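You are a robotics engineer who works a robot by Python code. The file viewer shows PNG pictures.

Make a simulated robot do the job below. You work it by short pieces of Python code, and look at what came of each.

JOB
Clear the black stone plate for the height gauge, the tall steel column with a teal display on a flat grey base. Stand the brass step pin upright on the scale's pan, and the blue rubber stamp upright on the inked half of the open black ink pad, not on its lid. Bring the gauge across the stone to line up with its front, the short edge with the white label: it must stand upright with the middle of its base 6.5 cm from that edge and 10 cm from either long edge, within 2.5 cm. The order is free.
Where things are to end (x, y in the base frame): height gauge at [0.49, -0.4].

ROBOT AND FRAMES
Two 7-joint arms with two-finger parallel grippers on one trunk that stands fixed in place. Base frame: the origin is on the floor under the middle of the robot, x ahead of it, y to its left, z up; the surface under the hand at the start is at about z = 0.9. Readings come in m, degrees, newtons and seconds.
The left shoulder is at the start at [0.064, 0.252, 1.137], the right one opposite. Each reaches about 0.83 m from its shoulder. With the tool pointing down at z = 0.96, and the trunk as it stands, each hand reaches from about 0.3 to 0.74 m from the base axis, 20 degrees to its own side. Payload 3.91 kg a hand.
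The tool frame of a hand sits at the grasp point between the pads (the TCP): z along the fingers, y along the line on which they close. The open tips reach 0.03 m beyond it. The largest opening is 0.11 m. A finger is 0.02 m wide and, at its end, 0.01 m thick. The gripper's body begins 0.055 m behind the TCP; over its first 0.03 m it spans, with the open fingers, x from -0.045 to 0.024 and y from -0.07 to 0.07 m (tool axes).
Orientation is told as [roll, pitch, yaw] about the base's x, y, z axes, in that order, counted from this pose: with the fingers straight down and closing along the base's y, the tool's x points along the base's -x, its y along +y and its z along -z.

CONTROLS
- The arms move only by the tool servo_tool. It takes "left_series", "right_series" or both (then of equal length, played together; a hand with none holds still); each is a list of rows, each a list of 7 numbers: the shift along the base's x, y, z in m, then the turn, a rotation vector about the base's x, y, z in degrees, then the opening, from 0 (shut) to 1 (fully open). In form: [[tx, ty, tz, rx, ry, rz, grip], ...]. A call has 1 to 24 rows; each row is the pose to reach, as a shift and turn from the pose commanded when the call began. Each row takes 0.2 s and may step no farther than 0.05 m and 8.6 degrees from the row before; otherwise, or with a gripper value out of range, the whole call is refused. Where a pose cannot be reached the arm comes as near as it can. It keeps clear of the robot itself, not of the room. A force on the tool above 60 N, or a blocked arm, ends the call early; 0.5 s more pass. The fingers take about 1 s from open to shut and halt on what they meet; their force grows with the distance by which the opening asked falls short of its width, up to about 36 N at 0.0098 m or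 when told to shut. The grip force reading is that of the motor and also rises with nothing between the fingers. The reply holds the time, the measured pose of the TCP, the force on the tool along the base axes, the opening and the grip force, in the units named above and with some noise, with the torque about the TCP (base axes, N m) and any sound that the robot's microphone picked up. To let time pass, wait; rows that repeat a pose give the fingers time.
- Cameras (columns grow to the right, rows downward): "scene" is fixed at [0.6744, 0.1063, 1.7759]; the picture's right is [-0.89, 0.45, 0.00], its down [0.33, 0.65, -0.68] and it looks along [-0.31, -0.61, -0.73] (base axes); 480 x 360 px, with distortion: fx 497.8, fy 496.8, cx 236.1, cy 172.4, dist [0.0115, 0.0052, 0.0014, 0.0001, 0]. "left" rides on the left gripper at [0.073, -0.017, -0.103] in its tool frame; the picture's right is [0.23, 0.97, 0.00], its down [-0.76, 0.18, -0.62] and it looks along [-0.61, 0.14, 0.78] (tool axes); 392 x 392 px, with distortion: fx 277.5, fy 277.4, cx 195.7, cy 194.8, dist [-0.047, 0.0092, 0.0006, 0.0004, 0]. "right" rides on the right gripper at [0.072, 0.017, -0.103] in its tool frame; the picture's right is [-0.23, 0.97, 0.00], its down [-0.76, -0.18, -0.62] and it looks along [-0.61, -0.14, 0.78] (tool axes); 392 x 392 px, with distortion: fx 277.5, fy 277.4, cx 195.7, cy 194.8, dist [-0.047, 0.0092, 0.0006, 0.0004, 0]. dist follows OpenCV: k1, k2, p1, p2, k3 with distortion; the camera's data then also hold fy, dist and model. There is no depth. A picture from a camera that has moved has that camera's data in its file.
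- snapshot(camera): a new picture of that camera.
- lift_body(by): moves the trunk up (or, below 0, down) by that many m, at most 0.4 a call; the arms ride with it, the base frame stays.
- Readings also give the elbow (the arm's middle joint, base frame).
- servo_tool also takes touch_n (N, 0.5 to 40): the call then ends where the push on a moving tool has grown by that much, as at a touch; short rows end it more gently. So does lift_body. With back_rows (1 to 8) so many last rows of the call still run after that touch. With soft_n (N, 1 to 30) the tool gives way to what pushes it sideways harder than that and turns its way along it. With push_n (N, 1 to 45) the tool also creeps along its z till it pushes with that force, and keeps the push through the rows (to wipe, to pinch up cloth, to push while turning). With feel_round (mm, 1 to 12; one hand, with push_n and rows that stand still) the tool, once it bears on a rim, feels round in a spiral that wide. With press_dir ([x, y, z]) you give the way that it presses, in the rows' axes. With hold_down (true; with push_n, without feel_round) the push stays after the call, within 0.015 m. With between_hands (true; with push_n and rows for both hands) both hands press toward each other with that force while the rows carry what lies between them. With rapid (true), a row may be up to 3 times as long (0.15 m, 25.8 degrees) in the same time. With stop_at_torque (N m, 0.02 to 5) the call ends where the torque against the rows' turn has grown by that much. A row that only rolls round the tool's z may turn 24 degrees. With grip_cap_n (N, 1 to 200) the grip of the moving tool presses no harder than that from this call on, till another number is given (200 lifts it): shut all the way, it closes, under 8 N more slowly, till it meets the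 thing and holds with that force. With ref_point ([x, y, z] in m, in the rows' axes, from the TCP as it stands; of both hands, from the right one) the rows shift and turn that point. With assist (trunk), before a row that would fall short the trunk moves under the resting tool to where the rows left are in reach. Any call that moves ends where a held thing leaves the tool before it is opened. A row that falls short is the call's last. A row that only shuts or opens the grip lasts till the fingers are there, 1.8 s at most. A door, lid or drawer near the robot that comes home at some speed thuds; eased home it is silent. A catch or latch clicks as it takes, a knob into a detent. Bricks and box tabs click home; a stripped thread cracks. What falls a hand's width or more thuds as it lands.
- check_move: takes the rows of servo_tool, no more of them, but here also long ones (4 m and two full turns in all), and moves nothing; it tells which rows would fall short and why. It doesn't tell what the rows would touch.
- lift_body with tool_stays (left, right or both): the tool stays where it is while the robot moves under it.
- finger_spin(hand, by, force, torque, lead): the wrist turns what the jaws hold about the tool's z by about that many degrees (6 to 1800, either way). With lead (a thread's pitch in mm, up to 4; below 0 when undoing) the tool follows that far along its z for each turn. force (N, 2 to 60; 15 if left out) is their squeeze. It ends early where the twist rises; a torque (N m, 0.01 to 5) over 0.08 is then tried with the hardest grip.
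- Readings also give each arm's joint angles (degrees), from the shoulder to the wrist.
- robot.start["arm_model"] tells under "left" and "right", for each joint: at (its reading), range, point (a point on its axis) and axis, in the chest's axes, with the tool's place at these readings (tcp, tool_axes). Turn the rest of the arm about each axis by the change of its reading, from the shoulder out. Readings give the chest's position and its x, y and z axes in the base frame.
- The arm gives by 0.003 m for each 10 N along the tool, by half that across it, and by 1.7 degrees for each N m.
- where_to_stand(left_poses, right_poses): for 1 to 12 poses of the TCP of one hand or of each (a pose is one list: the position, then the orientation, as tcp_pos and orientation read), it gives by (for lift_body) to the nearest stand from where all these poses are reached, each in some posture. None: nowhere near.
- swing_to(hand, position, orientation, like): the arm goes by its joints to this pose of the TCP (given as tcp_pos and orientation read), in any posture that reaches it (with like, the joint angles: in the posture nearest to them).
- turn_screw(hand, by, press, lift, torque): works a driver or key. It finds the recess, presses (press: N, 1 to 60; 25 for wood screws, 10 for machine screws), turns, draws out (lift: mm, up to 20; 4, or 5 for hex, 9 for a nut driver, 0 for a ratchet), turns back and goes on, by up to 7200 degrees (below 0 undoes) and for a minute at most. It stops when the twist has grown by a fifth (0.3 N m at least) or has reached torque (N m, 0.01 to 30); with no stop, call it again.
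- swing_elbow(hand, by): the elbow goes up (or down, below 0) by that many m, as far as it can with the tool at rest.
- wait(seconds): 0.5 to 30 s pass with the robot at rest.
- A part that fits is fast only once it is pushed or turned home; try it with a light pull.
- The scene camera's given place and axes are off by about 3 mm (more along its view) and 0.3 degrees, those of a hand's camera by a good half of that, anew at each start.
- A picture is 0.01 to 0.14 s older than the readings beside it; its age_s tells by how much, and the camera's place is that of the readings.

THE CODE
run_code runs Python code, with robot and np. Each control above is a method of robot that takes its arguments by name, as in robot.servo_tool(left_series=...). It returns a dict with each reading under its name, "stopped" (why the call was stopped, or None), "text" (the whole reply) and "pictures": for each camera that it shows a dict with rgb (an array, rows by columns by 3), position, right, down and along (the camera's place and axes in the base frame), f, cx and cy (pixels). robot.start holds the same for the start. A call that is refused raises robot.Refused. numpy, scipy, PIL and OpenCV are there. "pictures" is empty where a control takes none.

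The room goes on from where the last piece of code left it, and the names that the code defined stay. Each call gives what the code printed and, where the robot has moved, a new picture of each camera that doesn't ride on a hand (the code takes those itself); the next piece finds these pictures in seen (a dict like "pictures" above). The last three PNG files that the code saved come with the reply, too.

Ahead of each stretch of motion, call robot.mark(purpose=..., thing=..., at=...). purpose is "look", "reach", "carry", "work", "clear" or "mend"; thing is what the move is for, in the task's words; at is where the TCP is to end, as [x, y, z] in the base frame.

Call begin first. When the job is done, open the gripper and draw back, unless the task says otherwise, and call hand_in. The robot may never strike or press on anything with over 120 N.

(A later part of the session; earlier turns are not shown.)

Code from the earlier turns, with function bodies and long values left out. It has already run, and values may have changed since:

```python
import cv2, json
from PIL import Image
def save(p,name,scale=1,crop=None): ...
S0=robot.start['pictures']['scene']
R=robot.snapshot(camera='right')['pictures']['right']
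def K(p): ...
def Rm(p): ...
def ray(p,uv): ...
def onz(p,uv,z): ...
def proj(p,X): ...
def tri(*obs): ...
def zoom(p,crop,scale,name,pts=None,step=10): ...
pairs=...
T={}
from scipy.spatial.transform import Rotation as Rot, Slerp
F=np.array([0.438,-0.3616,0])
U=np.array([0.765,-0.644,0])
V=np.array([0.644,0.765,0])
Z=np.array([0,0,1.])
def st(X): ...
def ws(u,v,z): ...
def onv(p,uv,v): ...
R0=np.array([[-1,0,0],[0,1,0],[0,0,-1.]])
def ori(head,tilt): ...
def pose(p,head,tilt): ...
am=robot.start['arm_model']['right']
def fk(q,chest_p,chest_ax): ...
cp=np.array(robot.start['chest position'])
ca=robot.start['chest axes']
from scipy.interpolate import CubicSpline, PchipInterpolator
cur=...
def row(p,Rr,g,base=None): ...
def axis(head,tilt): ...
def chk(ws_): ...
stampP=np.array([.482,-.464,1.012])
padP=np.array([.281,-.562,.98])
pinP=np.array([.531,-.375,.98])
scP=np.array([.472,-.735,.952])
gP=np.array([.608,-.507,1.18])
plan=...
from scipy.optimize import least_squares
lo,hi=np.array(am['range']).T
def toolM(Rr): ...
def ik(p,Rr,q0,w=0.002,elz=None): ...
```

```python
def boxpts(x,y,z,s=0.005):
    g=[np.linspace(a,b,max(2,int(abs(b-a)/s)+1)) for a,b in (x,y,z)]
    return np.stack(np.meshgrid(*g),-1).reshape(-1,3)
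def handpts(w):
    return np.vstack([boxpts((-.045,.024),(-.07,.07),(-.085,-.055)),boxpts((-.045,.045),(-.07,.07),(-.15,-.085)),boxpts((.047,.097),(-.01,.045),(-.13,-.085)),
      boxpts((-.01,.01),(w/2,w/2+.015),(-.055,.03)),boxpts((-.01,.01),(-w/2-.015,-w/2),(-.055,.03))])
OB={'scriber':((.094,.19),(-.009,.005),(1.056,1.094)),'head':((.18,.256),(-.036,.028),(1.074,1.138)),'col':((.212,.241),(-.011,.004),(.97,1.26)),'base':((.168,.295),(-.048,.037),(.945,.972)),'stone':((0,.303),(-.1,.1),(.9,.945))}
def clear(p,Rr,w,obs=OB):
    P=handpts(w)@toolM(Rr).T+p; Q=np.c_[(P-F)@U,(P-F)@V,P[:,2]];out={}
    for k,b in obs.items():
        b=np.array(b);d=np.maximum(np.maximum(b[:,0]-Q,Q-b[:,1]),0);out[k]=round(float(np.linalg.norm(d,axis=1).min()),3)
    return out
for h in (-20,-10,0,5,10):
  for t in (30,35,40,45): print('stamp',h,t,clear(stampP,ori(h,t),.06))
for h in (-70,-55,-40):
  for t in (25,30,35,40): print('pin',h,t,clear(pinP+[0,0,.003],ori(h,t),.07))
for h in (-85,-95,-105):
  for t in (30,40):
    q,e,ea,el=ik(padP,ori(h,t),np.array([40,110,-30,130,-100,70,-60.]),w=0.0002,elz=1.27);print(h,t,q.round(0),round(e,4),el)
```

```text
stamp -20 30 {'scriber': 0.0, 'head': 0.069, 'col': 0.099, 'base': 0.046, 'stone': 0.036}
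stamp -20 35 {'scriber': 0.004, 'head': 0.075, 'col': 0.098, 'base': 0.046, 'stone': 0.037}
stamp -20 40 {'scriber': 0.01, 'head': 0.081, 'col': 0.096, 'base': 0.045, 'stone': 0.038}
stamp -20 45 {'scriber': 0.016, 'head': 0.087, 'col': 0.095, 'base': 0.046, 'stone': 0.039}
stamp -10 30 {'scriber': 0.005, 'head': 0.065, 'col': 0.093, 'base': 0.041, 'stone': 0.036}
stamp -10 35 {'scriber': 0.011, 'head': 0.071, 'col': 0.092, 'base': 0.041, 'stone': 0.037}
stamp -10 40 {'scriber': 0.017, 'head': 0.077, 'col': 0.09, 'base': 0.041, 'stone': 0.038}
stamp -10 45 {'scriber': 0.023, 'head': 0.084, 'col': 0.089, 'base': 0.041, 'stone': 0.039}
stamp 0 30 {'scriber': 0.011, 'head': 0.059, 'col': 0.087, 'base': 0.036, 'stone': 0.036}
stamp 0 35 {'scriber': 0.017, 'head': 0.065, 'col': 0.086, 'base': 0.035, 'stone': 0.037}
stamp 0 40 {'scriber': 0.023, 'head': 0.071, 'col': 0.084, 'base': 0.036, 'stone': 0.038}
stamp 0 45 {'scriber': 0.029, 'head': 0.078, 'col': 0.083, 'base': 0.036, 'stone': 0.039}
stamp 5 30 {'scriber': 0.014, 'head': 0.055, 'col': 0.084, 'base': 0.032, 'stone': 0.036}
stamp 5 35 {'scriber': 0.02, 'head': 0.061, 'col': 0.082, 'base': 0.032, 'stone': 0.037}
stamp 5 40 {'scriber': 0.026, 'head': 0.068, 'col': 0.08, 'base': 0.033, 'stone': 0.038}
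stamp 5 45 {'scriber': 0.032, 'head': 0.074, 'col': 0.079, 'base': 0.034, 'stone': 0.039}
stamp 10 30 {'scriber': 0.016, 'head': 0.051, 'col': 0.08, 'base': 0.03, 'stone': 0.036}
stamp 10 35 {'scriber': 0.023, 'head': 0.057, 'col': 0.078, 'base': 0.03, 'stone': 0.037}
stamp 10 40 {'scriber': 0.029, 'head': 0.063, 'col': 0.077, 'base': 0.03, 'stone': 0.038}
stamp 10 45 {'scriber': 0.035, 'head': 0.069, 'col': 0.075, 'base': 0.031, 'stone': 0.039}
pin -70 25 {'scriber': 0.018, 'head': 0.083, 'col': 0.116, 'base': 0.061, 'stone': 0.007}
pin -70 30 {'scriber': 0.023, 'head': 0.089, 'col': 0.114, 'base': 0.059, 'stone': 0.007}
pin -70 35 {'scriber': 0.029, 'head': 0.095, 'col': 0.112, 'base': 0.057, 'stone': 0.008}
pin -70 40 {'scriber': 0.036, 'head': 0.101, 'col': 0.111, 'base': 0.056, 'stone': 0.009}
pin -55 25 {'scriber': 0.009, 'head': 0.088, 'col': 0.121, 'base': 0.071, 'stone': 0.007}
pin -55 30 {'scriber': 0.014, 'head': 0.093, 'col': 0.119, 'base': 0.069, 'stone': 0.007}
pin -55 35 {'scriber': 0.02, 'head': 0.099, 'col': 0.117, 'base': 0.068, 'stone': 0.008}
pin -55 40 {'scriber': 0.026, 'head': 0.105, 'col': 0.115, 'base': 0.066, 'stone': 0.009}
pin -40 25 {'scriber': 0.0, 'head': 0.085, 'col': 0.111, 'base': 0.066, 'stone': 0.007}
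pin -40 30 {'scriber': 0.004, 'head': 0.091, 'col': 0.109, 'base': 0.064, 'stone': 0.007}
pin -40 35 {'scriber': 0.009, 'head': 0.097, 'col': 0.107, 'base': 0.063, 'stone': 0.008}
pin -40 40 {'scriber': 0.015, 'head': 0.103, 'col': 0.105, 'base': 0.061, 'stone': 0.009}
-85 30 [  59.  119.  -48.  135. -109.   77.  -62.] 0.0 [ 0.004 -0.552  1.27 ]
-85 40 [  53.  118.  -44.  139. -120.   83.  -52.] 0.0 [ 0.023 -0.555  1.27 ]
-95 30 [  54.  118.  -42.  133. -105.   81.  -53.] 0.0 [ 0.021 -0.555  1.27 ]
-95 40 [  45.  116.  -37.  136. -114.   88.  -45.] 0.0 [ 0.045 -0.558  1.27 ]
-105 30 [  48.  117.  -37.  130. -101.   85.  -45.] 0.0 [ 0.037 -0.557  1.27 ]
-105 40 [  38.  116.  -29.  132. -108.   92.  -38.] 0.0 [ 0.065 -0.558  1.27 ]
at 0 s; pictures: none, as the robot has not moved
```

```python
state=np.array([*robot.start['right_tcp_pos'],0,0,1.0])   # x,y,z,heading,tilt,grip as commanded
def W(p,h,t,g): return np.array([*p,h,t,g],float)
def path(wps,step=0.04,rstep=7.0,start=None,ramp=2.5,minrows=2):
    s0=state if start is None else start
    P=np.array([s0]+list(wps))
    def cost(a,b): return max(np.linalg.norm(b[:3]-a[:3])/step,np.degrees((ori(b[3],b[4])*ori(a[3],a[4]).inv()).magnitude())/rstep,1e-3)
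    s=np.r_[0,np.cumsum([cost(a,b) for a,b in zip(P[:-1],P[1:])])]
    sp=PchipInterpolator(s,P)
    ss=np.linspace(0,s[-1],400);D=sp(ss)
    c=np.r_[0,np.cumsum([max(np.linalg.norm(b[:3]-a[:3])/step,np.degrees((ori(b[3],b[4])*ori(a[3],a[4]).inv()).magnitude())/rstep,1e-7) for a,b in zip(D[:-1],D[1:])])]
    n=max(minrows,int(np.ceil(c[-1]+ramp)))
    tt=np.linspace(0,n,2000);rr=min(ramp,n/2)
    v=np.minimum(1,np.minimum(tt,n-tt)/rr);v=0.5-0.5*np.cos(np.pi*v)
    x=np.cumsum(v);x=x/x[-1]*c[-1]
    return [sp(np.interp(np.interp(k,tt,x),c,ss)) for k in range(1,n+1)]
def rows_of(pts,s0=None):
    s0=state if s0 is None else s0
    b={'p':s0[:3],'R':ori(s0[3],s0[4])}
    return [row(w[:3],ori(w[3],w[4]),w[5],b) for w in pts]
def show(r):
    for k in ('stopped','t','right_tcp_pos','right_orientation','right_wrist_force','right_moment','right_grip_width','right_grip_force','right_joint angles','right_elbow','chest position'):
        print(k,r.get(k),end=' | ')
    print(); 
    for l in r['text'].split('\n'):
        if any(w in l for w in('sound','short','heard','stop')): print('  >>',l)
def go(pts,**kw):
    global state,last
    assert len(pts)<=24,len(pts)
    last=robot.servo_tool(right_series=rows_of(pts),**kw)
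    if last['stopped'] is None: state=np.array(pts[-1])
    else:
        o=last['right_orientation'];state=W(last['right_tcp_pos'],o[2],-o[1],state[5])
    show(last);return last
def minclear(pts,obs=OB):
    cs=[clear(w[:3],ori(w[3],w[4]),w[5]*.11,obs) for w in pts]
    return {k:min(c[k] for c in cs) for k in cs[0]}
H,TL=5,38
pre=stampP-.11*axis(H,TL)
p1=path([W(pre-.1*axis(H,TL)+[0,.02,.02],H,TL-8,.75),W(pre,H,TL,.62)])
print(len(p1),minclear(p1));print(np.array(p1))
print(robot.check_move(right_series=rows_of(p1))['text'])
more=[W(stampP,H,TL,.6),W(stampP-.04*axis(H,TL),H,TL,.6),W([.38,-.53,1.05],-40,TL,.6),W(padP+.04*Z,-105,TL,.6),W(padP,-105,TL,.6)]
print(robot.check_move(right_series=rows_of(p1+more))['text'])
```

```text
13 {'scriber': 0.066, 'head': 0.108, 'col': 0.148, 'base': 0.142, 'stone': 0.124}
[[ 0.215 -0.301  1.344  0.125  0.571  0.997]
 [ 0.227 -0.32   1.335  0.775  3.55   0.979]
 [ 0.244 -0.348  1.32   1.731  7.983  0.95 ]
 [ 0.263 -0.374  1.303  2.639 12.359  0.918]
 [ 0.282 -0.398  1.284  3.456 16.596  0.885]
 [ 0.301 -0.419  1.262  4.148 20.679  0.849]
 [ 0.321 -0.437  1.238  4.668 24.579  0.811]
 [ 0.342 -0.451  1.212  4.96  28.247  0.771]
 [ 0.363 -0.459  1.183  5.    31.565  0.73 ]
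 [ 0.383 -0.465  1.153  5.    34.29   0.689]
 [ 0.401 -0.469  1.123  5.    36.517  0.65 ]
 [ 0.412 -0.47   1.102  5.    37.779  0.625]
 [ 0.415 -0.47   1.099  5.    38.     0.62 ]]
every row is in reach
right hand would fall short: row 17 (row 17: joint 1, 6 at its end (1 is at the shoulder); short by 0.021 m and 14.0 degrees; another posture of the arm reaches the last pose; with assist the robot looks for a place from which the rows are in reach)
at 0 s; pictures: scene
```

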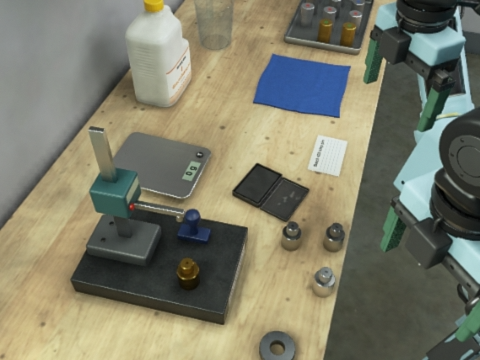

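```python
def test(H,TL,H2,n=6):
    pre=stampP-.11*axis(H,TL)
    a=path([W(pre-.1*axis(H,TL)+[0,.02,.02],H,TL-8,.75),W(pre,H,TL,.62)])[1::2]
    b=[W(stampP,H,TL,.6),W(stampP-.04*axis(H,TL),H,TL,.6)]
    e=W(padP+.03*Z,H2,TL,.6)
    c=[b[-1]+(e-b[-1])*k/n for k in range(1,n+1)]+[W(padP,H2,TL,.6),W(padP-.06*axis(H2,TL),H2,TL,.6)]
    print(H,TL,H2,len(a+b),robot.check_move(right_series=rows_of(a+b+c))['text'][:170])
for H,TL in ((5,38),(10,32),(10,28),(0,38)):
    for d in (110,100,90): test(H,TL,H-d)
```

```text
5 38 -105 8 right hand would fall short: row 14, 16 (row 14: joint 1, 6 at its end (1 is at the shoulder); short by 0.022 m and 12.0 degrees; another posture of the arm reaches the l
5 38 -95 8 right hand would fall short: row 16 (row 16: joint 1, 6 at its end (1 is at the shoulder); short by 0.032 m and 0.0 degrees; another posture of the arm reaches the last p
5 38 -85 8 every row is in reach
10 32 -100 8 right hand would fall short: row 16 (row 16: joint 1, 6 at its end (1 is at the shoulder); short by 0.025 m and 0.0 degrees; another posture of the arm reaches the last p
10 32 -90 8 every row is in reach
10 32 -80 8 every row is in reach
10 28 -100 8 every row is in reach
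10 28 -90 8 every row is in reach
10 28 -80 8 every row is in reach
0 38 -110 8 right hand would fall short: row 14, 15, 16 (row 14: joint 1, 6 at its end (1 is at the shoulder); short by 0.033 m and 19.0 degrees; another posture of the arm reaches t
0 38 -100 8 right hand would fall short: row 14, 16 (row 14: joint 1, 6 at its end (1 is at the shoulder); short by 0.004 m and 3.0 degrees; another posture of the arm reaches the la
0 38 -90 8 right hand would fall short: row 16 (row 16: joint 1, 6 at its end (1 is at the shoulder); short by 0.016 m and 0.0 degrees; another posture of the arm reaches the last p
at 0 s; pictures: scene
```

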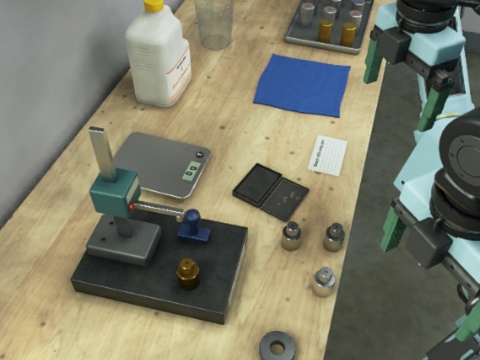

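```python
def full(H,TL,H2,hp,tp,hs,tg):
    pre=stampP-.11*axis(H,TL)
    a=path([W(pre-.1*axis(H,TL)+[0,.02,.02],H,TL-8,.75),W(pre,H,TL,.62)])[2::3]
    b=[W(stampP,H,TL,.6),W(stampP-.04*axis(H,TL),H,TL,.6)]
    e=W(padP+.03*Z,H2,TL,.6)
    c=[b[-1]+(e-b[-1])*k/3 for k in range(1,4)]+[W(padP,H2,TL,.6),W(padP+.07*Z,H2,TL,.6)]
    d=[W(pinP-.09*axis(hp,tp),hp,tp,.6),W(pinP,hp,tp,.6),W(pinP-.05*axis(hp,tp),hp,tp,.6),W([.42,-.5,1.02],hp,tp,.6),W(scP+.04*Z,hs,tp,.6),W(scP,hs,tp,.6),W(scP-.08*axis(hs,tp),hs,tp,.6)]
    g=[W([.46,-.56,1.19],-45,tg-10,.6),W(gP-.08*axis(-40,tg),-40,tg,.6),W(gP,-40,tg,.6),W(gP-.165*U,-40,tg,.6),W(gP-.165*U-.07*axis(-40,tg),-40,tg,.6)]
    al=a+b+c+d+g
    print(H,TL,H2,hp,tp,hs,tg,len(a+b),len(a+b+c),len(a+b+c+d),robot.check_move(right_series=rows_of(al))['text'][:200])
for tg in (45,60,75):
  full(10,32,-92,-55,35,-55,tg)
  full(10,32,-92,-60,30,-55,tg)
```

```text
10 32 -92 -55 35 -55 45 6 11 18 right hand would fall short: row 12 (row 12: joint 1, 6 at its end (1 is at the shoulder); short by 0.297 m and 35.0 degrees; another posture of the arm reaches the last pose; with assist the robot lo
10 32 -92 -60 30 -55 45 6 11 18 right hand would fall short: row 12 (row 12: joint 1, 6 at its end (1 is at the shoulder); short by 0.31 m and 31.0 degrees; another posture of the arm reaches the last pose; with assist the robot loo
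10 32 -92 -55 35 -55 60 6 11 18 right hand would fall short: row 12 (row 12: joint 1, 6 at its end (1 is at the shoulder); short by 0.297 m and 35.0 degrees; another posture of the arm reaches the last pose; with assist the robot lo
10 32 -92 -60 30 -55 60 6 11 18 right hand would fall short: row 12 (row 12: joint 1, 6 at its end (1 is at the shoulder); short by 0.31 m and 31.0 degrees; another posture of the arm reaches the last pose; with assist the robot loo
10 32 -92 -55 35 -55 75 6 11 18 right hand would fall short: row 12, 23 (row 12: joint 1, 6 at its end (1 is at the shoulder); short by 0.297 m and 35.0 degrees; the last pose is in reach with the trunk moved by -0.05 m; with assist
10 32 -92 -60 30 -55 75 6 11 18 right hand would fall short: row 12, 23 (row 12: joint 1, 6 at its end (1 is at the shoulder); short by 0.31 m and 31.0 degrees; the last pose is in reach with the trunk moved by -0.05 m; with assist
at 0 s; pictures: scene
```

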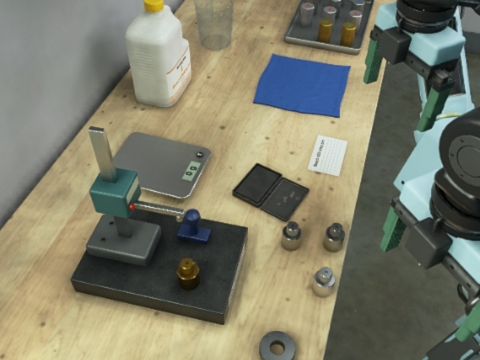

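```python
def full2(H,TL,H2,hp,tp,hs,tg,mid):
    pre=stampP-.11*axis(H,TL)
    a=path([W(pre-.1*axis(H,TL)+[0,.02,.02],H,TL-8,.75),W(pre,H,TL,.62)])[2::3]
    b=[W(stampP,H,TL,.6),W(stampP-.04*axis(H,TL),H,TL,.6)]
    e=W(padP+.03*Z,H2,TL,.6)
    c=[b[-1]+(e-b[-1])*k/2 for k in range(1,3)]+[W(padP,H2,TL,.6),W(padP+.06*Z,H2,TL,.6)]
    d=mid+[W(pinP-.07*axis(hp,tp),hp,tp,.6),W(pinP,hp,tp,.6),W(pinP-.05*axis(hp,tp),hp,tp,.6),W([.42,-.5,1.02],hp,tp,.6),W(scP,hs,tp,.6),W(scP-.08*axis(hs,tp),hs,tp,.6)]
    g=[W([.46,-.56,1.19],-45,tg-10,.6),W(gP-.08*axis(-40,tg),-40,tg,.6),W(gP,-40,tg,.6),W(gP-.165*U,-40,tg,.6),W(gP-.165*U-.07*axis(-40,tg),-40,tg,.6)]
    al=a+b+c+d+g
    print(H,TL,H2,hp,tp,hs,tg,len(a+b),len(a+b+c),len(a+b+c+d),robot.check_move(right_series=rows_of(al))['text'][:200])
for mid in ([W([.33,-.52,1.06],-55,25,.6)],[W([.33,-.52,1.06],-45,20,.6),W([.42,-.42,1.06],-45,25,.6)],[W([.36,-.52,1.05],-60,30,.6)]):
    full2(10,32,-92,-55,35,-55,55,mid)
def full3(H,TL,H2,hp,tp,hs,tg):
    pre=pinP-.11*axis(hp,tp)
    a=path([W(pre-.1*axis(hp,tp)+[0,0,.02],hp+10,tp-8,.75),W(pre,hp,tp,.62)])[2::3]
    d=[W(pinP,hp,tp,.6),W(pinP-.05*axis(hp,tp),hp,tp,.6),W([.40,-.46,1.06],hp,tp,.6),W(scP,hs,tp,.6),W(scP-.08*axis(hs,tp),hs,tp,.6)]
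    b=[W(stampP-.1*axis(H,TL),H,TL,.6),W(stampP,H,TL,.6),W(stampP-.04*axis(H,TL),H,TL,.6)]
    e=W(padP+.03*Z,H2,TL,.6)
    c=[b[-1]+(e-b[-1])*k/2 for k in range(1,3)]+[W(padP,H2,TL,.6),W(padP+.06*Z,H2,TL,.6)]
    g=[W([.46,-.52,1.17],-45,tg-10,.6),W(gP-.08*axis(-40,tg),-40,tg,.6),W(gP,-40,tg,.6),W(gP-.165*U,-40,tg,.6),W(gP-.165*U-.07*axis(-40,tg),-40,tg,.6)]
    al=a+d+b+c+g
    print('pinfirst',len(a+d),len(a+d+b),len(a+d+b+c),robot.check_move(right_series=rows_of(al))['text'][:200])
full3(10,32,-92,-55,35,-55,55)
```

```text
10 32 -92 -55 35 -55 55 6 10 17 every row is in reach
10 32 -92 -55 35 -55 55 6 10 18 every row is in reach
10 32 -92 -55 35 -55 55 6 10 17 every row is in reach
pinfirst 9 12 16 every row is in reach
at 0 s; pictures: scene
```

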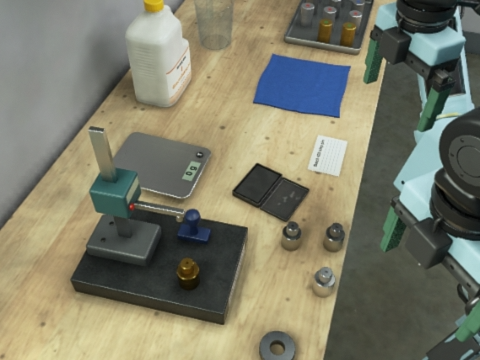

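```python
H,TL=10,32
pre=stampP-.10*axis(H,TL)
p1=path([W(pre-.1*axis(H,TL)+[0,.02,.02],H,TL-6,.75),W(pre,H,TL,.6)])
print(minclear(p1))
robot.mark(purpose='reach',thing='blue rubber stamp',at=[float(x) for x in stampP])
go(p1)
R1=robot.snapshot(camera='right')['pictures']['right']
zoom(R1,(0,0,392,280),3,'a.png',pts=proj(R1,[stampP,T['pin'],ws(.106,0,1.066)]),step=20)
```

```text
{'scriber': 0.057, 'head': 0.091, 'col': 0.131, 'base': 0.128, 'stone': 0.121}
stopped None | t 3.5 | right_tcp_pos [0.4304, -0.472, 1.0963] | right_orientation [0.0, -32.0, 10.3] | right_wrist_force [-0.7, -0.7, -1.0] | right_moment [0.02, -0.03, 0.01] | right_grip_width 0.0664 | right_grip_force 0.0 | right_joint angles [34.6, 76.1, 26.2, 118.6, -95.5, 95.5, -166.2] | right_elbow [0.0988, -0.5786, 1.0738] | chest position [0.0455, 0.0006, 1.1464] |
at 3 s; pictures: scene, a.png
```

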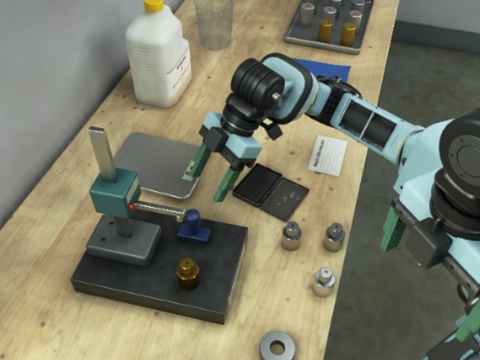

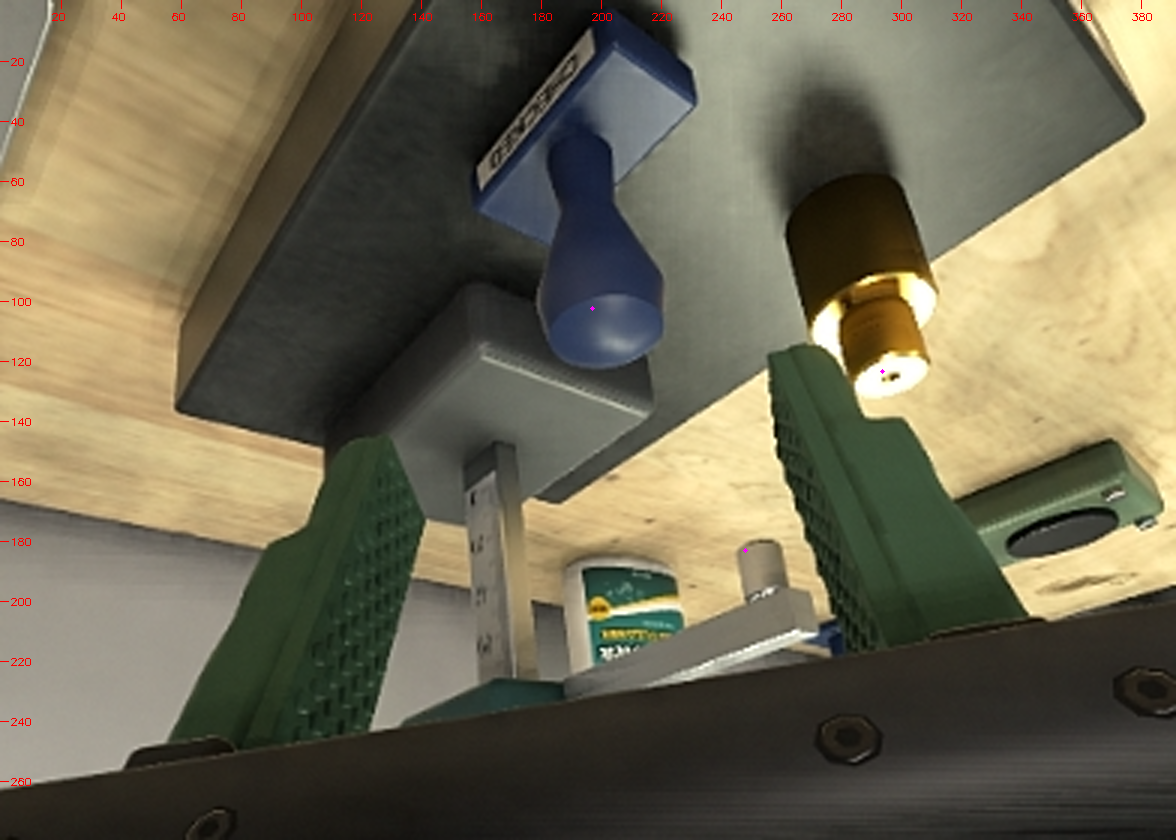

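```python
zoom(R1,(145,0,245,150),7,'a.png')
zoom(R1,(235,50,325,225),6,'b.png')
zoom(R1,(145,85,245,245),7,'c.png')
```

```text
at 3 s; pictures: a.png, b.png, c.png
```

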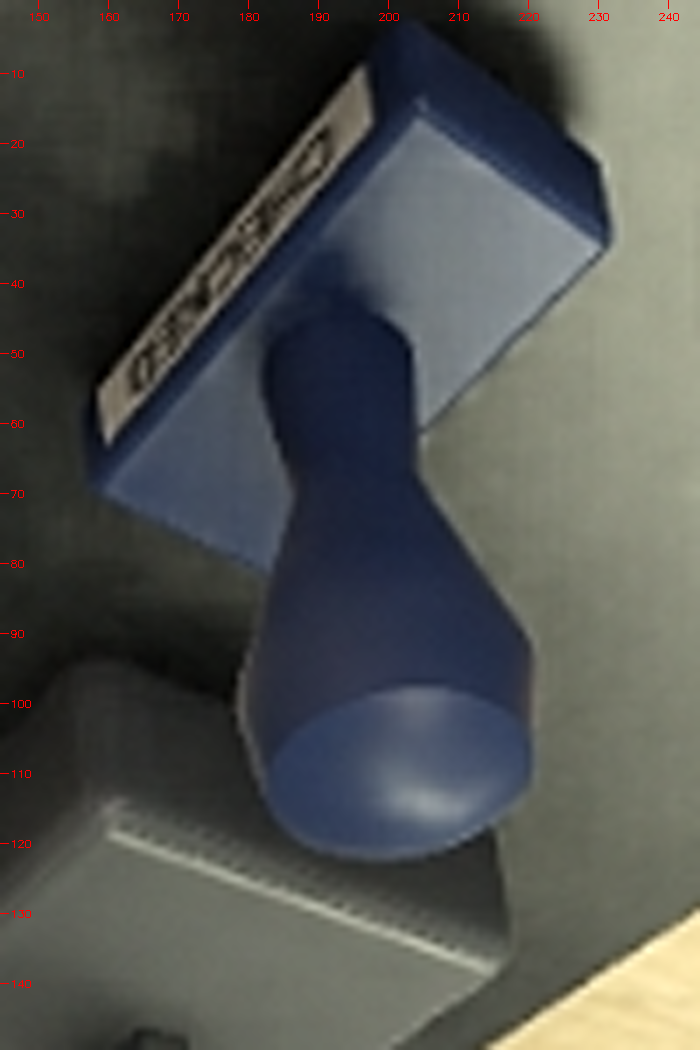

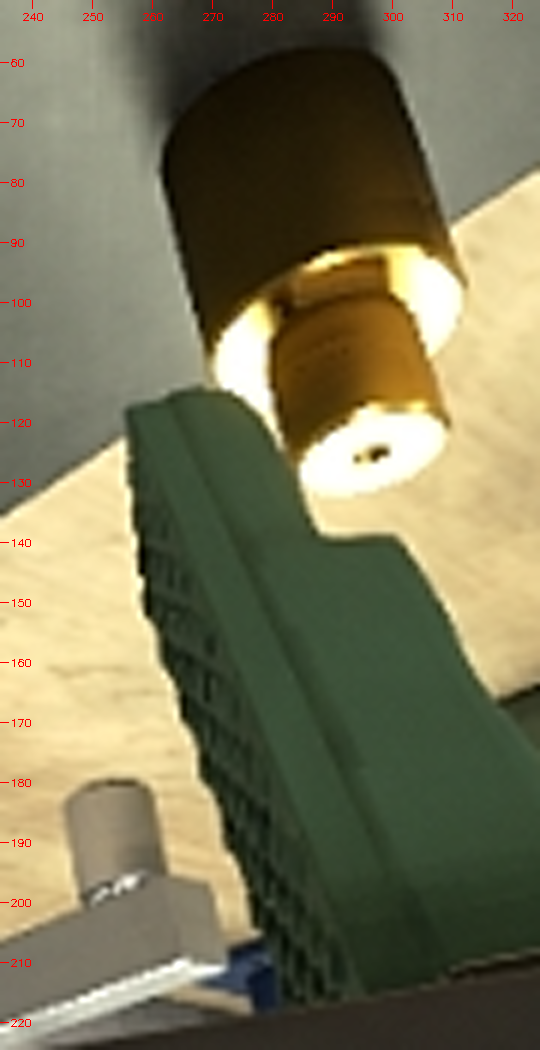

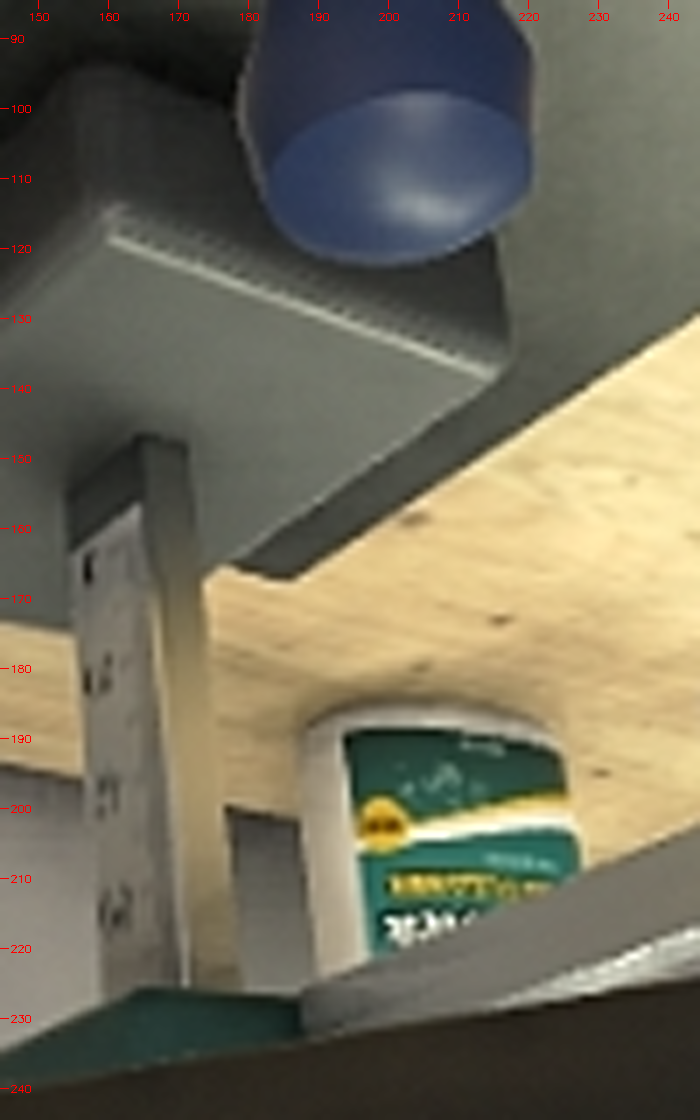

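```python
OBS={k:[('S',S0,a),('H',R,b)] for k,(a,b) in pairs.items() if k not in('knob','disp')}
OBS['pin'].append(('H',R1,(296.8,125)))
OBS['stoneFL'].append(('H',R1,(381,39.5)))
OBS['stoneBR']=[('H',R,(105.5,231)),('H',R1,(58,135.5))]
OBS['stoneBL']=[('S',S0,(70.3,279)),('H',R1,(186,167.3))]
OBS['knobtop']=[('S',S0,(191.7,214)),('H',R,(146.3,205.6)),('H',R1,(201.5,109.7))]
OBS['stFR']=[('S',S0,(210.5,228.7)),('H',R,(148,176)),('H',R1,(204.3,14.7))]
OBS['stFL']=[('S',S0,(206.5,240)),('H',R,(161.5,181)),('H',R1,(232,34.5))]
OBS['stBR']=[('S',S0,(181,223)),('H',R,(138.5,195.5)),('H',R1,(157.5,69.5))]
OBS['gFR']=[('S',S0,(160,225.5)),('H',R,(143,214.8)),('H',R1,(160,117.5))]
OBS['gFL']=[('S',S0,(145,258.5)),('H',R,(173.5,225.5)),('H',R1,(216,138))]
OBS['colFL']=[('S',S0,(129.5,237)),('H',R,(153,233.5)),('H',R1,(171.3,148))]
OBS['armtip']=[('S',S0,(183.5,212.5)),('H',R1,(272,211))]
def corr(p,e):
    q=dict(p);M=Rm(p);M2=Rot.from_rotvec(e[3:]).as_matrix()@M
    q['right'],q['down'],q['along']=M2;q['position']=np.array(p['position'])+M.T@e[:3];return q
def bundle():
    global E,PT
    keys=list(OBS);X0=np.array([tri(*[(p,uv) for _,p,uv in OBS[k]])[0] for k in keys])
    def f(x):
        e={'S':x[:6],'H':x[6:12]};X=x[12:].reshape(-1,3);r=[]
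        for k,Xk in zip(keys,X):
            for c,p,uv in OBS[k]: r+=list((proj(corr(p,e[c]),Xk)[0]-uv)/0.7)
        r+=list(x[:6]/np.array([.003,.003,.005,.005,.005,.005]))+list(x[6:12]/np.array([.0018,.0018,.003,.003,.003,.003]))
        return np.array(r)
    s=least_squares(f,np.r_[np.zeros(12),X0.ravel()],loss='soft_l1',x_scale=0.003)
    E={'S':s.x[:6],'H':s.x[6:12]};PT=dict(zip(keys,s.x[12:].reshape(-1,3)))
    print(E,np.sqrt(np.mean(s.fun**2)))
    for k in keys: print(k,PT[k],st(PT[k]),[round(float(np.linalg.norm(proj(corr(p,E[c]),PT[k])[0]-uv)),1) for c,p,uv in OBS[k]])
np.set_printoptions(precision=4)
bundle()
```

```text
{'S': array([ 0.0002, -0.0008,  0.0003,  0.0027, -0.0046, -0.0016]), 'H': array([ 0.0002, -0.    , -0.0036,  0.0039,  0.0017,  0.0031])} 0.42268336182937744
stoneFR [ 0.3732 -0.4349  0.9475] [-0.0024 -0.0979  0.9475] [0.3, 0.3]
stoneFL [ 0.4998 -0.2845  0.9467] [-0.0023  0.0988  0.9467] [0.2, 0.3, 0.1]
stoneFLb [ 0.5006 -0.2853  0.9032] [-0.0013  0.0987  0.9032] [0.2, 0.3]
pin [ 0.5289 -0.3723  1.0113] [0.0764 0.0504 1.0113] [0.3, 0.1, 0.1]
sp1 [ 0.2935 -0.3885  0.9611] [-0.0933 -0.1136  0.9611] [0.0, 0.0]
sp2 [ 0.2151 -0.3458  0.9613] [-0.1807 -0.1314  0.9613] [0.3, 0.2]
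sp3 [ 0.2928 -0.2677  0.9605] [-0.1715 -0.0217  0.9605] [0.0, 0.0]
padA [ 0.2503 -0.6159  0.9154] [ 0.0201 -0.3155  0.9154] [0.0, 0.0]
padB [ 0.3431 -0.5631  0.9139] [ 0.0572 -0.2153  0.9139] [0.2, 0.2]
padC [ 0.2161 -0.556   0.9144] [-0.0446 -0.2916  0.9144] [0.1, 0.0]
padD [ 0.3079 -0.504   0.911 ] [-0.0078 -0.1927  0.911 ] [0.2, 0.2]
lid1 [ 0.1785 -0.493   0.9056] [-0.1139 -0.2676  0.9056] [0.3, 0.2]
lid2 [ 0.2719 -0.4409  0.9004] [-0.076  -0.1676  0.9004] [0.5, 0.4]
btn [ 0.3637 -0.7015  0.9178] [ 0.162  -0.3079  0.9178] [0.4, 0.4]
spot [ 0.2337 -0.429   0.8991] [-0.1129 -0.1831  0.8991] [0.0, 0.0]
spot2 [ 0.1794 -0.5381  0.8988] [-0.0842 -0.3016  0.8988] [0.0, 0.0]
spot3 [ 0.3655 -0.2788  0.8975] [-0.1088  0.0167  0.8975] [0.2, 0.2]
stoneBR [ 0.6042 -0.6325  0.9415] [ 0.3016 -0.1002  0.9415] [0.2, 0.1]
stoneBL [ 0.7278 -0.4783  0.9464] [0.2969 0.0974 0.9464] [0.1, 0.1]
knobtop [ 0.4796 -0.462   1.0206] [ 0.0965 -0.05    1.0206] [0.3, 0.3, 0.2]
stFR [ 0.4466 -0.4532  0.9655] [ 0.0656 -0.0646  0.9655] [0.3, 0.8, 0.1]
stFL [ 0.4656 -0.4315  0.9647] [ 0.0661 -0.0357  0.9647] [0.2, 0.4, 0.1]
stBR [ 0.4934 -0.4928  0.9643] [ 0.1269 -0.0647  0.9643] [0.4, 0.5, 0.2]
gFR [ 0.5377 -0.4972  0.9805] [ 0.1636 -0.0395  0.9805] [1.2, 0.3, 0.6]
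gFL [ 0.5905 -0.4389  0.9782] [0.1664 0.0391 0.9782] [1.2, 0.6, 1.0]
colFL [ 0.6001 -0.4931  0.9809] [0.2087 0.0038 0.9809] [0.7, 0.5, 0.6]
armtip [ 0.5103 -0.4177  1.0942] [0.0915 0.0037 1.0942] [0.5, 0.2]
at 3 s; pictures: none, as the robot has not moved
```

```python
OB['scriber']=((.090,.19),(-.006,.005),(1.06,1.096));OB['head']=((.178,.252),(-.032,.032),(1.078,1.142));OB['col']=((.207,.236),(-.006,.006),(.97,1.265));OB['base']=((.164,.29),(-.042,.042),(.945,.981))
stampP=np.array([.4797,-.4622,1.010])
p2=path([W(stampP-.045*axis(H,TL),H,TL,.55),W(stampP,H,TL,.5)],step=.025)
print(len(p2),minclear(p2))
print(robot.check_move(right_series=rows_of(p2))['text'])
c=minclear(p2)
if c['scriber']>0.012:
    go(p2)
    R2=robot.snapshot(camera='right')['pictures']['right']
    zoom(R2,(0,0,392,280),3,'a.png',pts=proj(corr(R2,E['H']),[stampP,PT['knobtop'],PT['armtip']]),step=20)
```

```text
7 {'scriber': 0.021, 'head': 0.057, 'col': 0.081, 'base': 0.027, 'stone': 0.034}
every row is in reach
stopped None | t 5.3 | right_tcp_pos [0.4799, -0.4611, 1.0119] | right_orientation [-0.2, -31.9, 10.4] | right_wrist_force [0.1, 0.4, 0.0] | right_moment [-0.03, -0.01, 0.04] | right_grip_width 0.0556 | right_grip_force 0.0 | right_joint angles [38.1, 74.3, 5.8, 115.6, -104.8, 81.3, -166.3] | right_elbow [0.1077, -0.5746, 1.061] | chest position [0.0449, 0.0009, 1.1483] |
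at 5 s; pictures: scene, a.png
```

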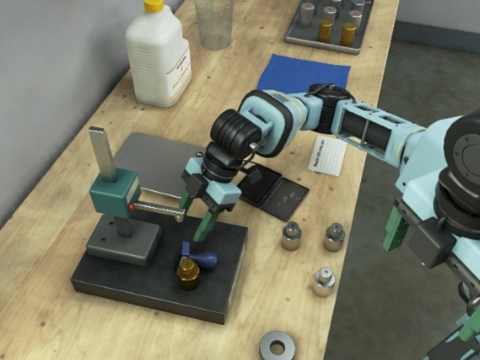

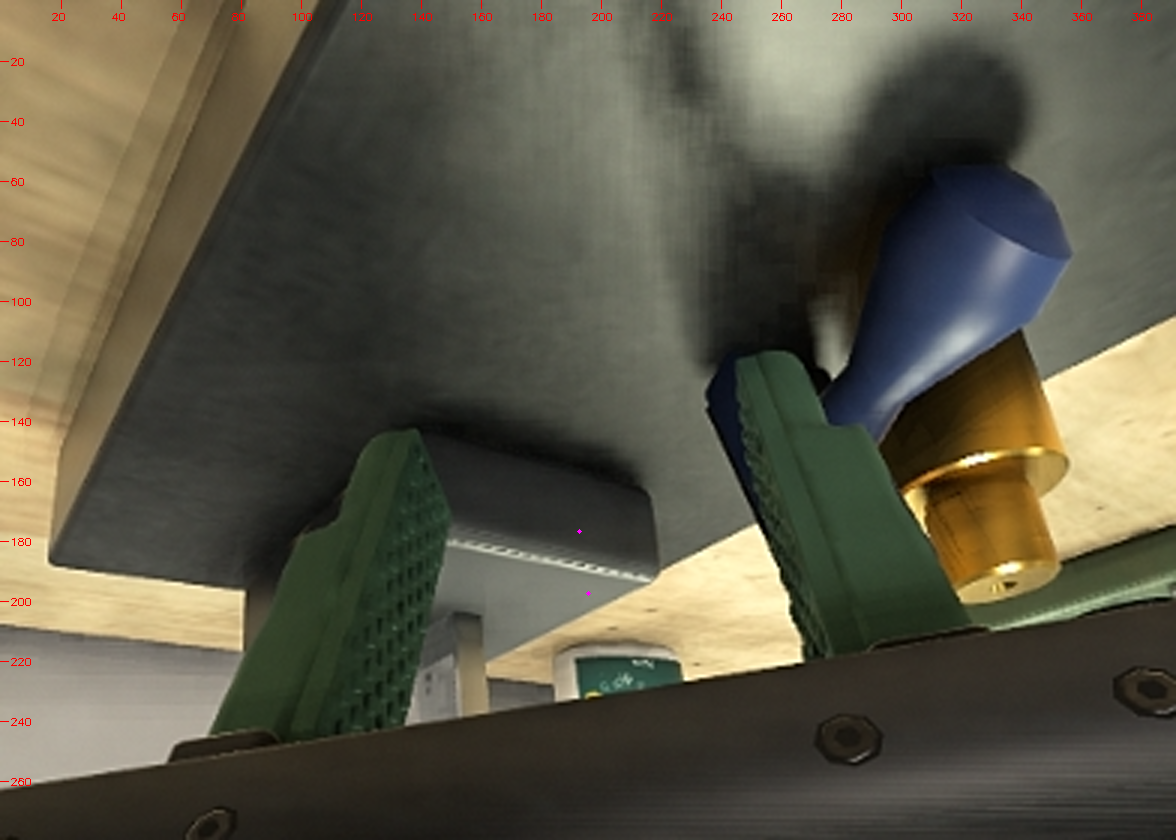

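```python
print(np.array(p2));print(np.array(rows_of(p2,p1[-1])))
print(last['text'])
S2=robot.snapshot(camera='scene')['pictures']['scene']
R3=robot.snapshot(camera='right')['pictures']['right']
zoom(S2,(60,115,260,335),5,'a.png')
zoom(R3,(200,0,392,230),5,'b.png',pts=proj(corr(R3,E['H']),[PT['pin']]))
d=np.abs(S2['rgb'].astype(int)-S0['rgb'].astype(int)).clip(0,80)*3
save(d.astype(np.uint8),'c.png',2.5)
```

```text
[[ 0.431  -0.4728  1.0944 10.     32.      0.5979]
 [ 0.4376 -0.4709  1.0817 10.     32.      0.5859]
 [ 0.4481 -0.4682  1.0625 10.     32.      0.5661]
 [ 0.4591 -0.4657  1.0431 10.     32.      0.5441]
 [ 0.4705 -0.4636  1.0244 10.     32.      0.5201]
 [ 0.4782 -0.4624  1.0123 10.     32.      0.5033]
 [ 0.4797 -0.4622  1.01   10.     32.      0.5   ]]
[[ 0.0012  0.0004 -0.0024  0.      0.      0.      0.5979]
 [ 0.0078  0.0023 -0.0151  0.      0.      0.      0.5859]
 [ 0.0183  0.005  -0.0343  0.      0.      0.      0.5661]
 [ 0.0293  0.0075 -0.0537  0.      0.      0.      0.5441]
 [ 0.0407  0.0096 -0.0724  0.      0.      0.      0.5201]
 [ 0.0484  0.0108 -0.0845  0.      0.      0.      0.5033]
 [ 0.0499  0.011  -0.0868  0.      0.      0.      0.5   ]]
t: 5.3
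left_tcp_pos: [0.3617, -0.0548, 1.3165]
left_orientation: [-0.1, -0.1, 0.1]
left_wrist_force: [-0.1, 0.3, 1.0]
left_moment: [-0.03, 0.0, -0.04]
left_grip_width: 0.11
left_grip_force: 0.0
left_joint angles: [157.2, -2.0, -73.8, 68.0, -54.2, 114.8, -95.8]
left_elbow: [0.3097, 0.2128, 1.3642]
right_tcp_pos: [0.4799, -0.4611, 1.0119]
right_orientation: [-0.2, -31.9, 10.4]
right_wrist_force: [0.1, 0.4, 0.0]
right_moment: [-0.03, -0.01, 0.04]
right_grip_width: 0.0556
right_grip_force: 0.0
right_joint angles: [38.1, 74.3, 5.8, 115.6, -104.8, 81.3, -166.3]
right_elbow: [0.1077, -0.5746, 1.061]
right joints allow a turn about the tool's z of: [350.0, -10.0]
trunk travel left (down, up): [-0.4, 0.114]
chest position: [0.0449, 0.0009, 1.1483]
chest axes: [[0.895, -0.0003, -0.4461], [0.0, 1.0, -0.0007], [0.4461, 0.0006, 0.895]]
at 5 s; pictures: a.png, b.png, c.png
```

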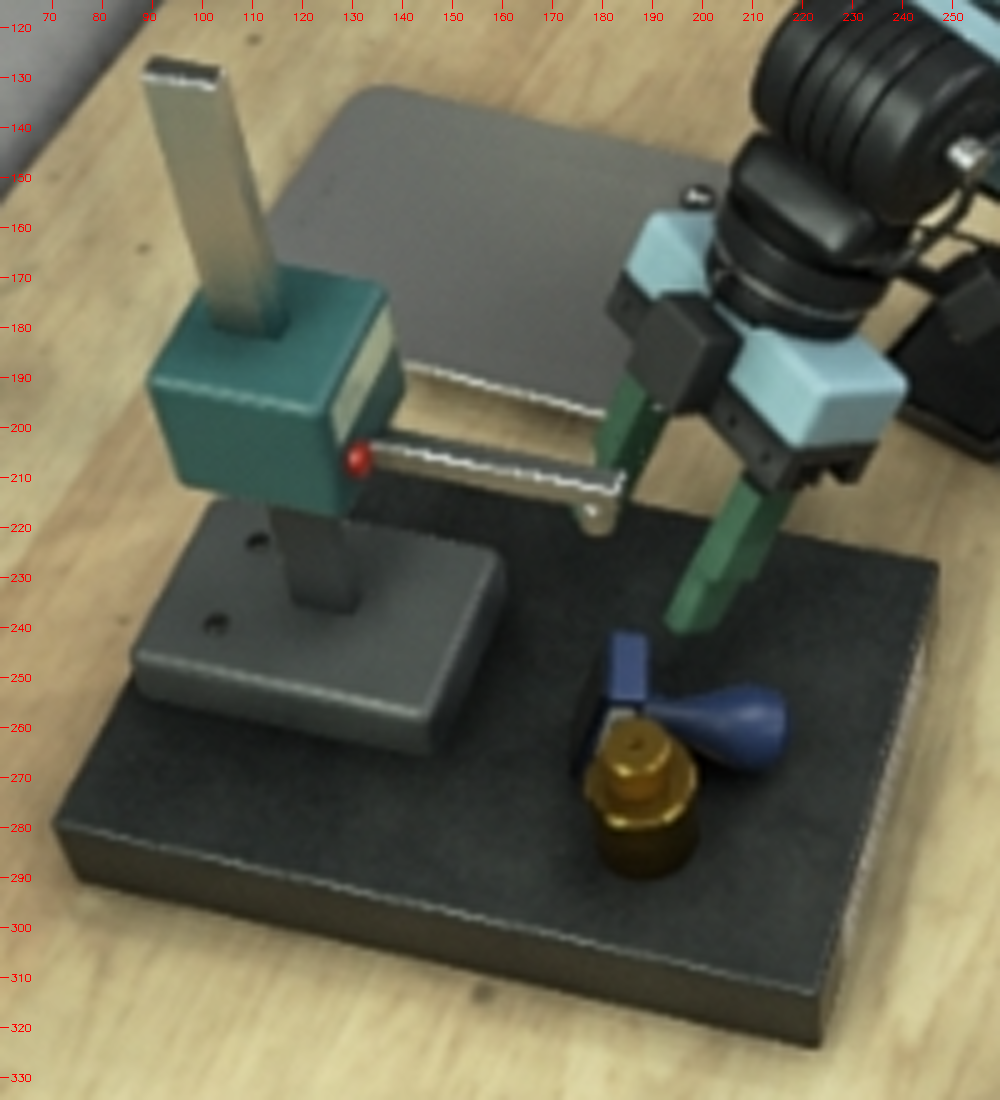

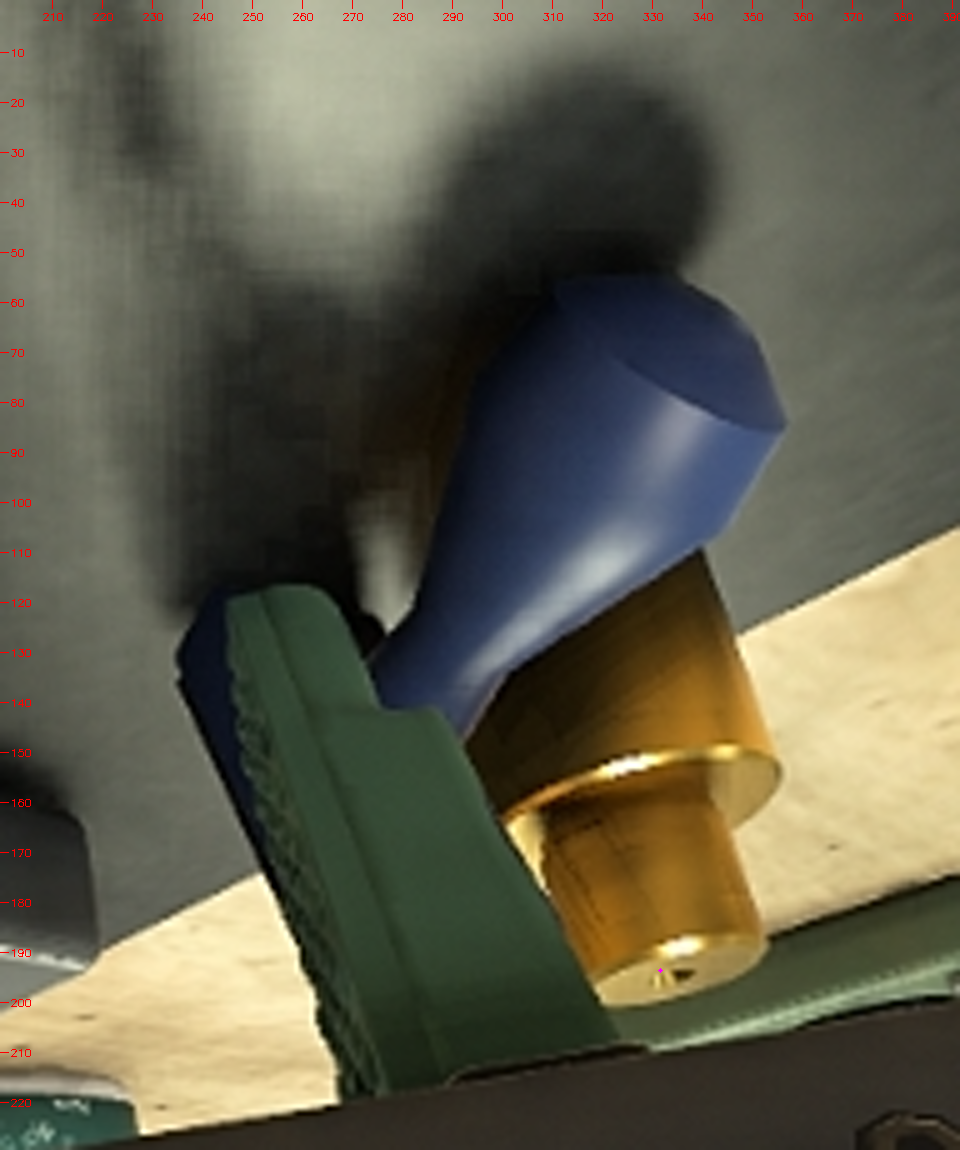

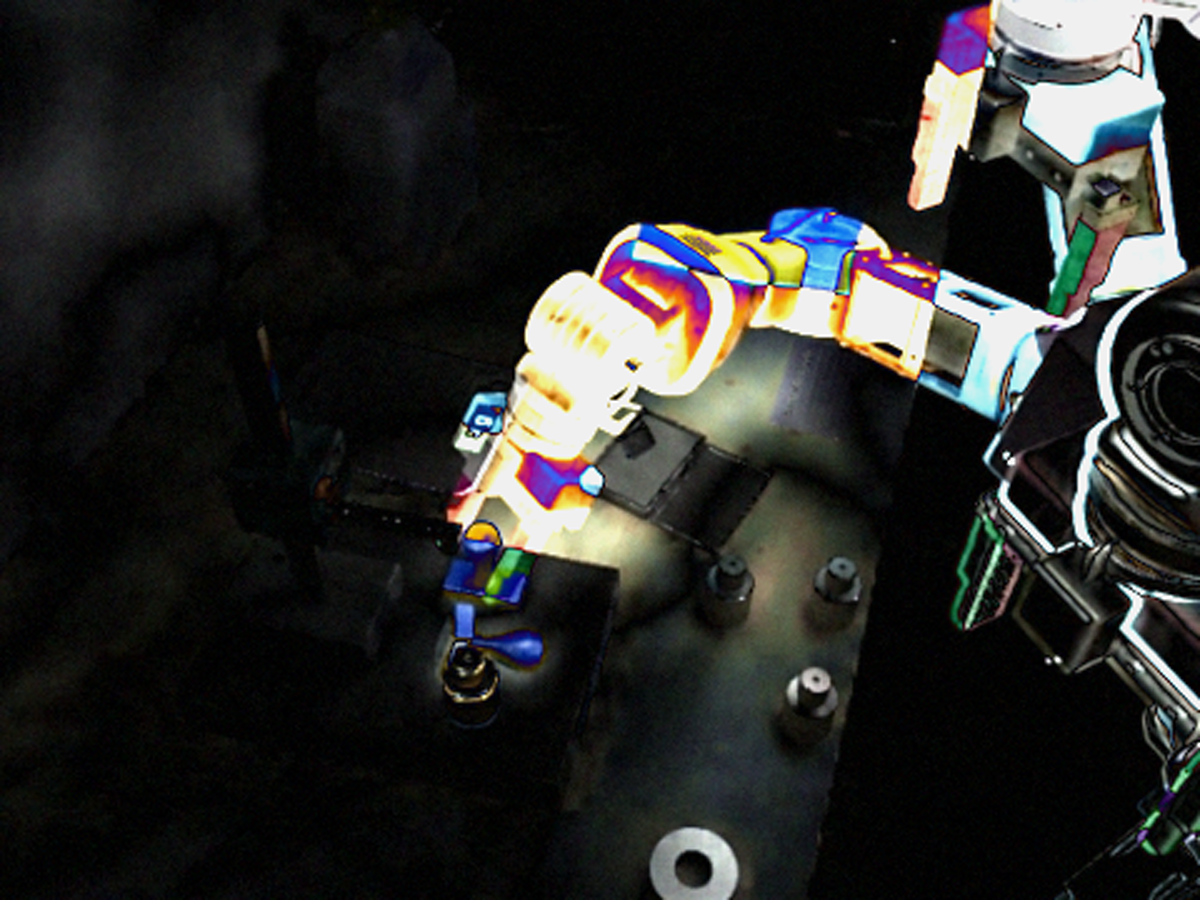

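```python
def stamp_parts(par):
    L,Wd,hb,z0,r1,zn,rn,zw,rw,zr,rr,zt=par
    box=np.array([[x,y,z] for x in(-L/2,L/2) for y in(-Wd/2,Wd/2) for z in(z0,hb)])
    a=np.linspace(0,2*np.pi,24,endpoint=False);cir=lambda r,z:np.c_[r*np.cos(a),r*np.sin(a),np.full(24,z)]
    prof=[(r1,hb),(rn,zn),(rw,zw),(rr,zr),(rr*.3,zt)]
    return [box]+[np.vstack([cir(*p),cir(*q)]) for p,q in zip(prof[:-1],prof[1:])]
def overlay(p,parts,crop,scale,name):
    zoom(p,crop,scale,name);im=np.array(Image.open(name));x0,y0=crop[:2]
    for P in parts:
        uv=(proj(p,P)-[x0,y0]+.5)*scale-.5
        cv2.polylines(im,[cv2.convexHull(uv.astype(np.int32))],True,(255,255,0),1)
    Image.fromarray(im).save(name)
def sil(p,parts,crop,ss=4):
    x0,y0,x1,y1=crop;m=np.zeros(((y1-y0)*ss,(x1-x0)*ss),np.uint8)
    for P in parts:
        uv=(proj(p,P)-[x0,y0]+.5)*ss-.5
        cv2.fillConvexPoly(m,cv2.convexHull((uv*16).astype(np.int32)),255,cv2.LINE_AA,4)
    return cv2.resize(m,(x1-x0,y1-y0),interpolation=cv2.INTER_AREA)/255.
def blue(p,crop):
    x0,y0,x1,y1=crop;im=p['rgb'][y0:y1,x0:x1].astype(float)
    return np.clip(((im[...,2]-im[...,1])/(im[...,1]+15)-0.0)/0.25,0,1)
cS0,cR1=corr(S0,E['S']),corr(R1,E['H'])
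par0=np.array([.062,.029,.019,.003,.009,.034,.0072,.062,.0155,.073,.014,.077])
def place(parts,p,Rr): return [Rr.apply(P)+p for P in parts]
views=[(cR1,(150,0,240,130)),(cS0,(170,203,218,250)),(corr(R,E['H']),(132,168,168,216))]
tg=[cv2.GaussianBlur(blue(p,c),(0,0),.8) for p,c in views]
def f(x):
    ps=place(stamp_parts(x[:12]),np.array([x[12],x[13],.946]),Rot.from_euler('z',x[14]*1000,degrees=True))
    return np.concatenate([(cv2.GaussianBlur(sil(p,ps,c),(0,0),.8)-t).ravel() for (p,c),t in zip(views,tg)]+[(x[:12]-par0)*200])
def lsq(f,x0,h=3e-4,it=15):
    x=np.array(x0,float)
    for i in range(it):
        r=f(x);J=np.array([(f(x+h*e)-f(x-h*e))/(2*h) for e in np.eye(len(x))]).T
        A=J.T@J;x=x-np.linalg.solve(A+1e-3*np.diag(np.diag(A))+1e-6*np.eye(len(x)),J.T@r)
    return x,float((f(x)**2).sum())
x,e=lsq(f,np.r_[par0,.4797,-.4622,-.04]);print(x,e);SPAR=x[:12]
overlay(cR1,place(stamp_parts(SPAR),np.array([x[12],x[13],.946]),Rot.from_euler('z',x[14]*1000,degrees=True)),(145,0,245,150),6,'c.png')
cS2,cR3=corr(S2,E['S']),corr(R3,E['H'])
print(st(tri((cS2,(215.5,259.5)),(cR3,(334,68)))[0]),tri((cS2,(215.5,259.5)),(cR3,(334,68)))[1])
pin2=tri((cS2,(186.6,263.3)),(cR3,(336,194.3)));print(pin2,st(pin2[0]))
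zoom(S2,(165,230,225,295),14,'a.png')
```

```text
[ 0.0677  0.025   0.0111  0.0087  0.01    0.0339  0.0068  0.06    0.0143  0.0735  0.014   0.077   0.4814 -0.4619 -0.0384] 747.0237306103763
[0.0376 0.0027 0.9631] [0.0004, 0.0004]
(array([ 0.53  , -0.3695,  1.0121]), [0.0006, 0.0006]) [0.0755 0.0532 1.0121]
at 5 s; pictures: c.png, a.png
```

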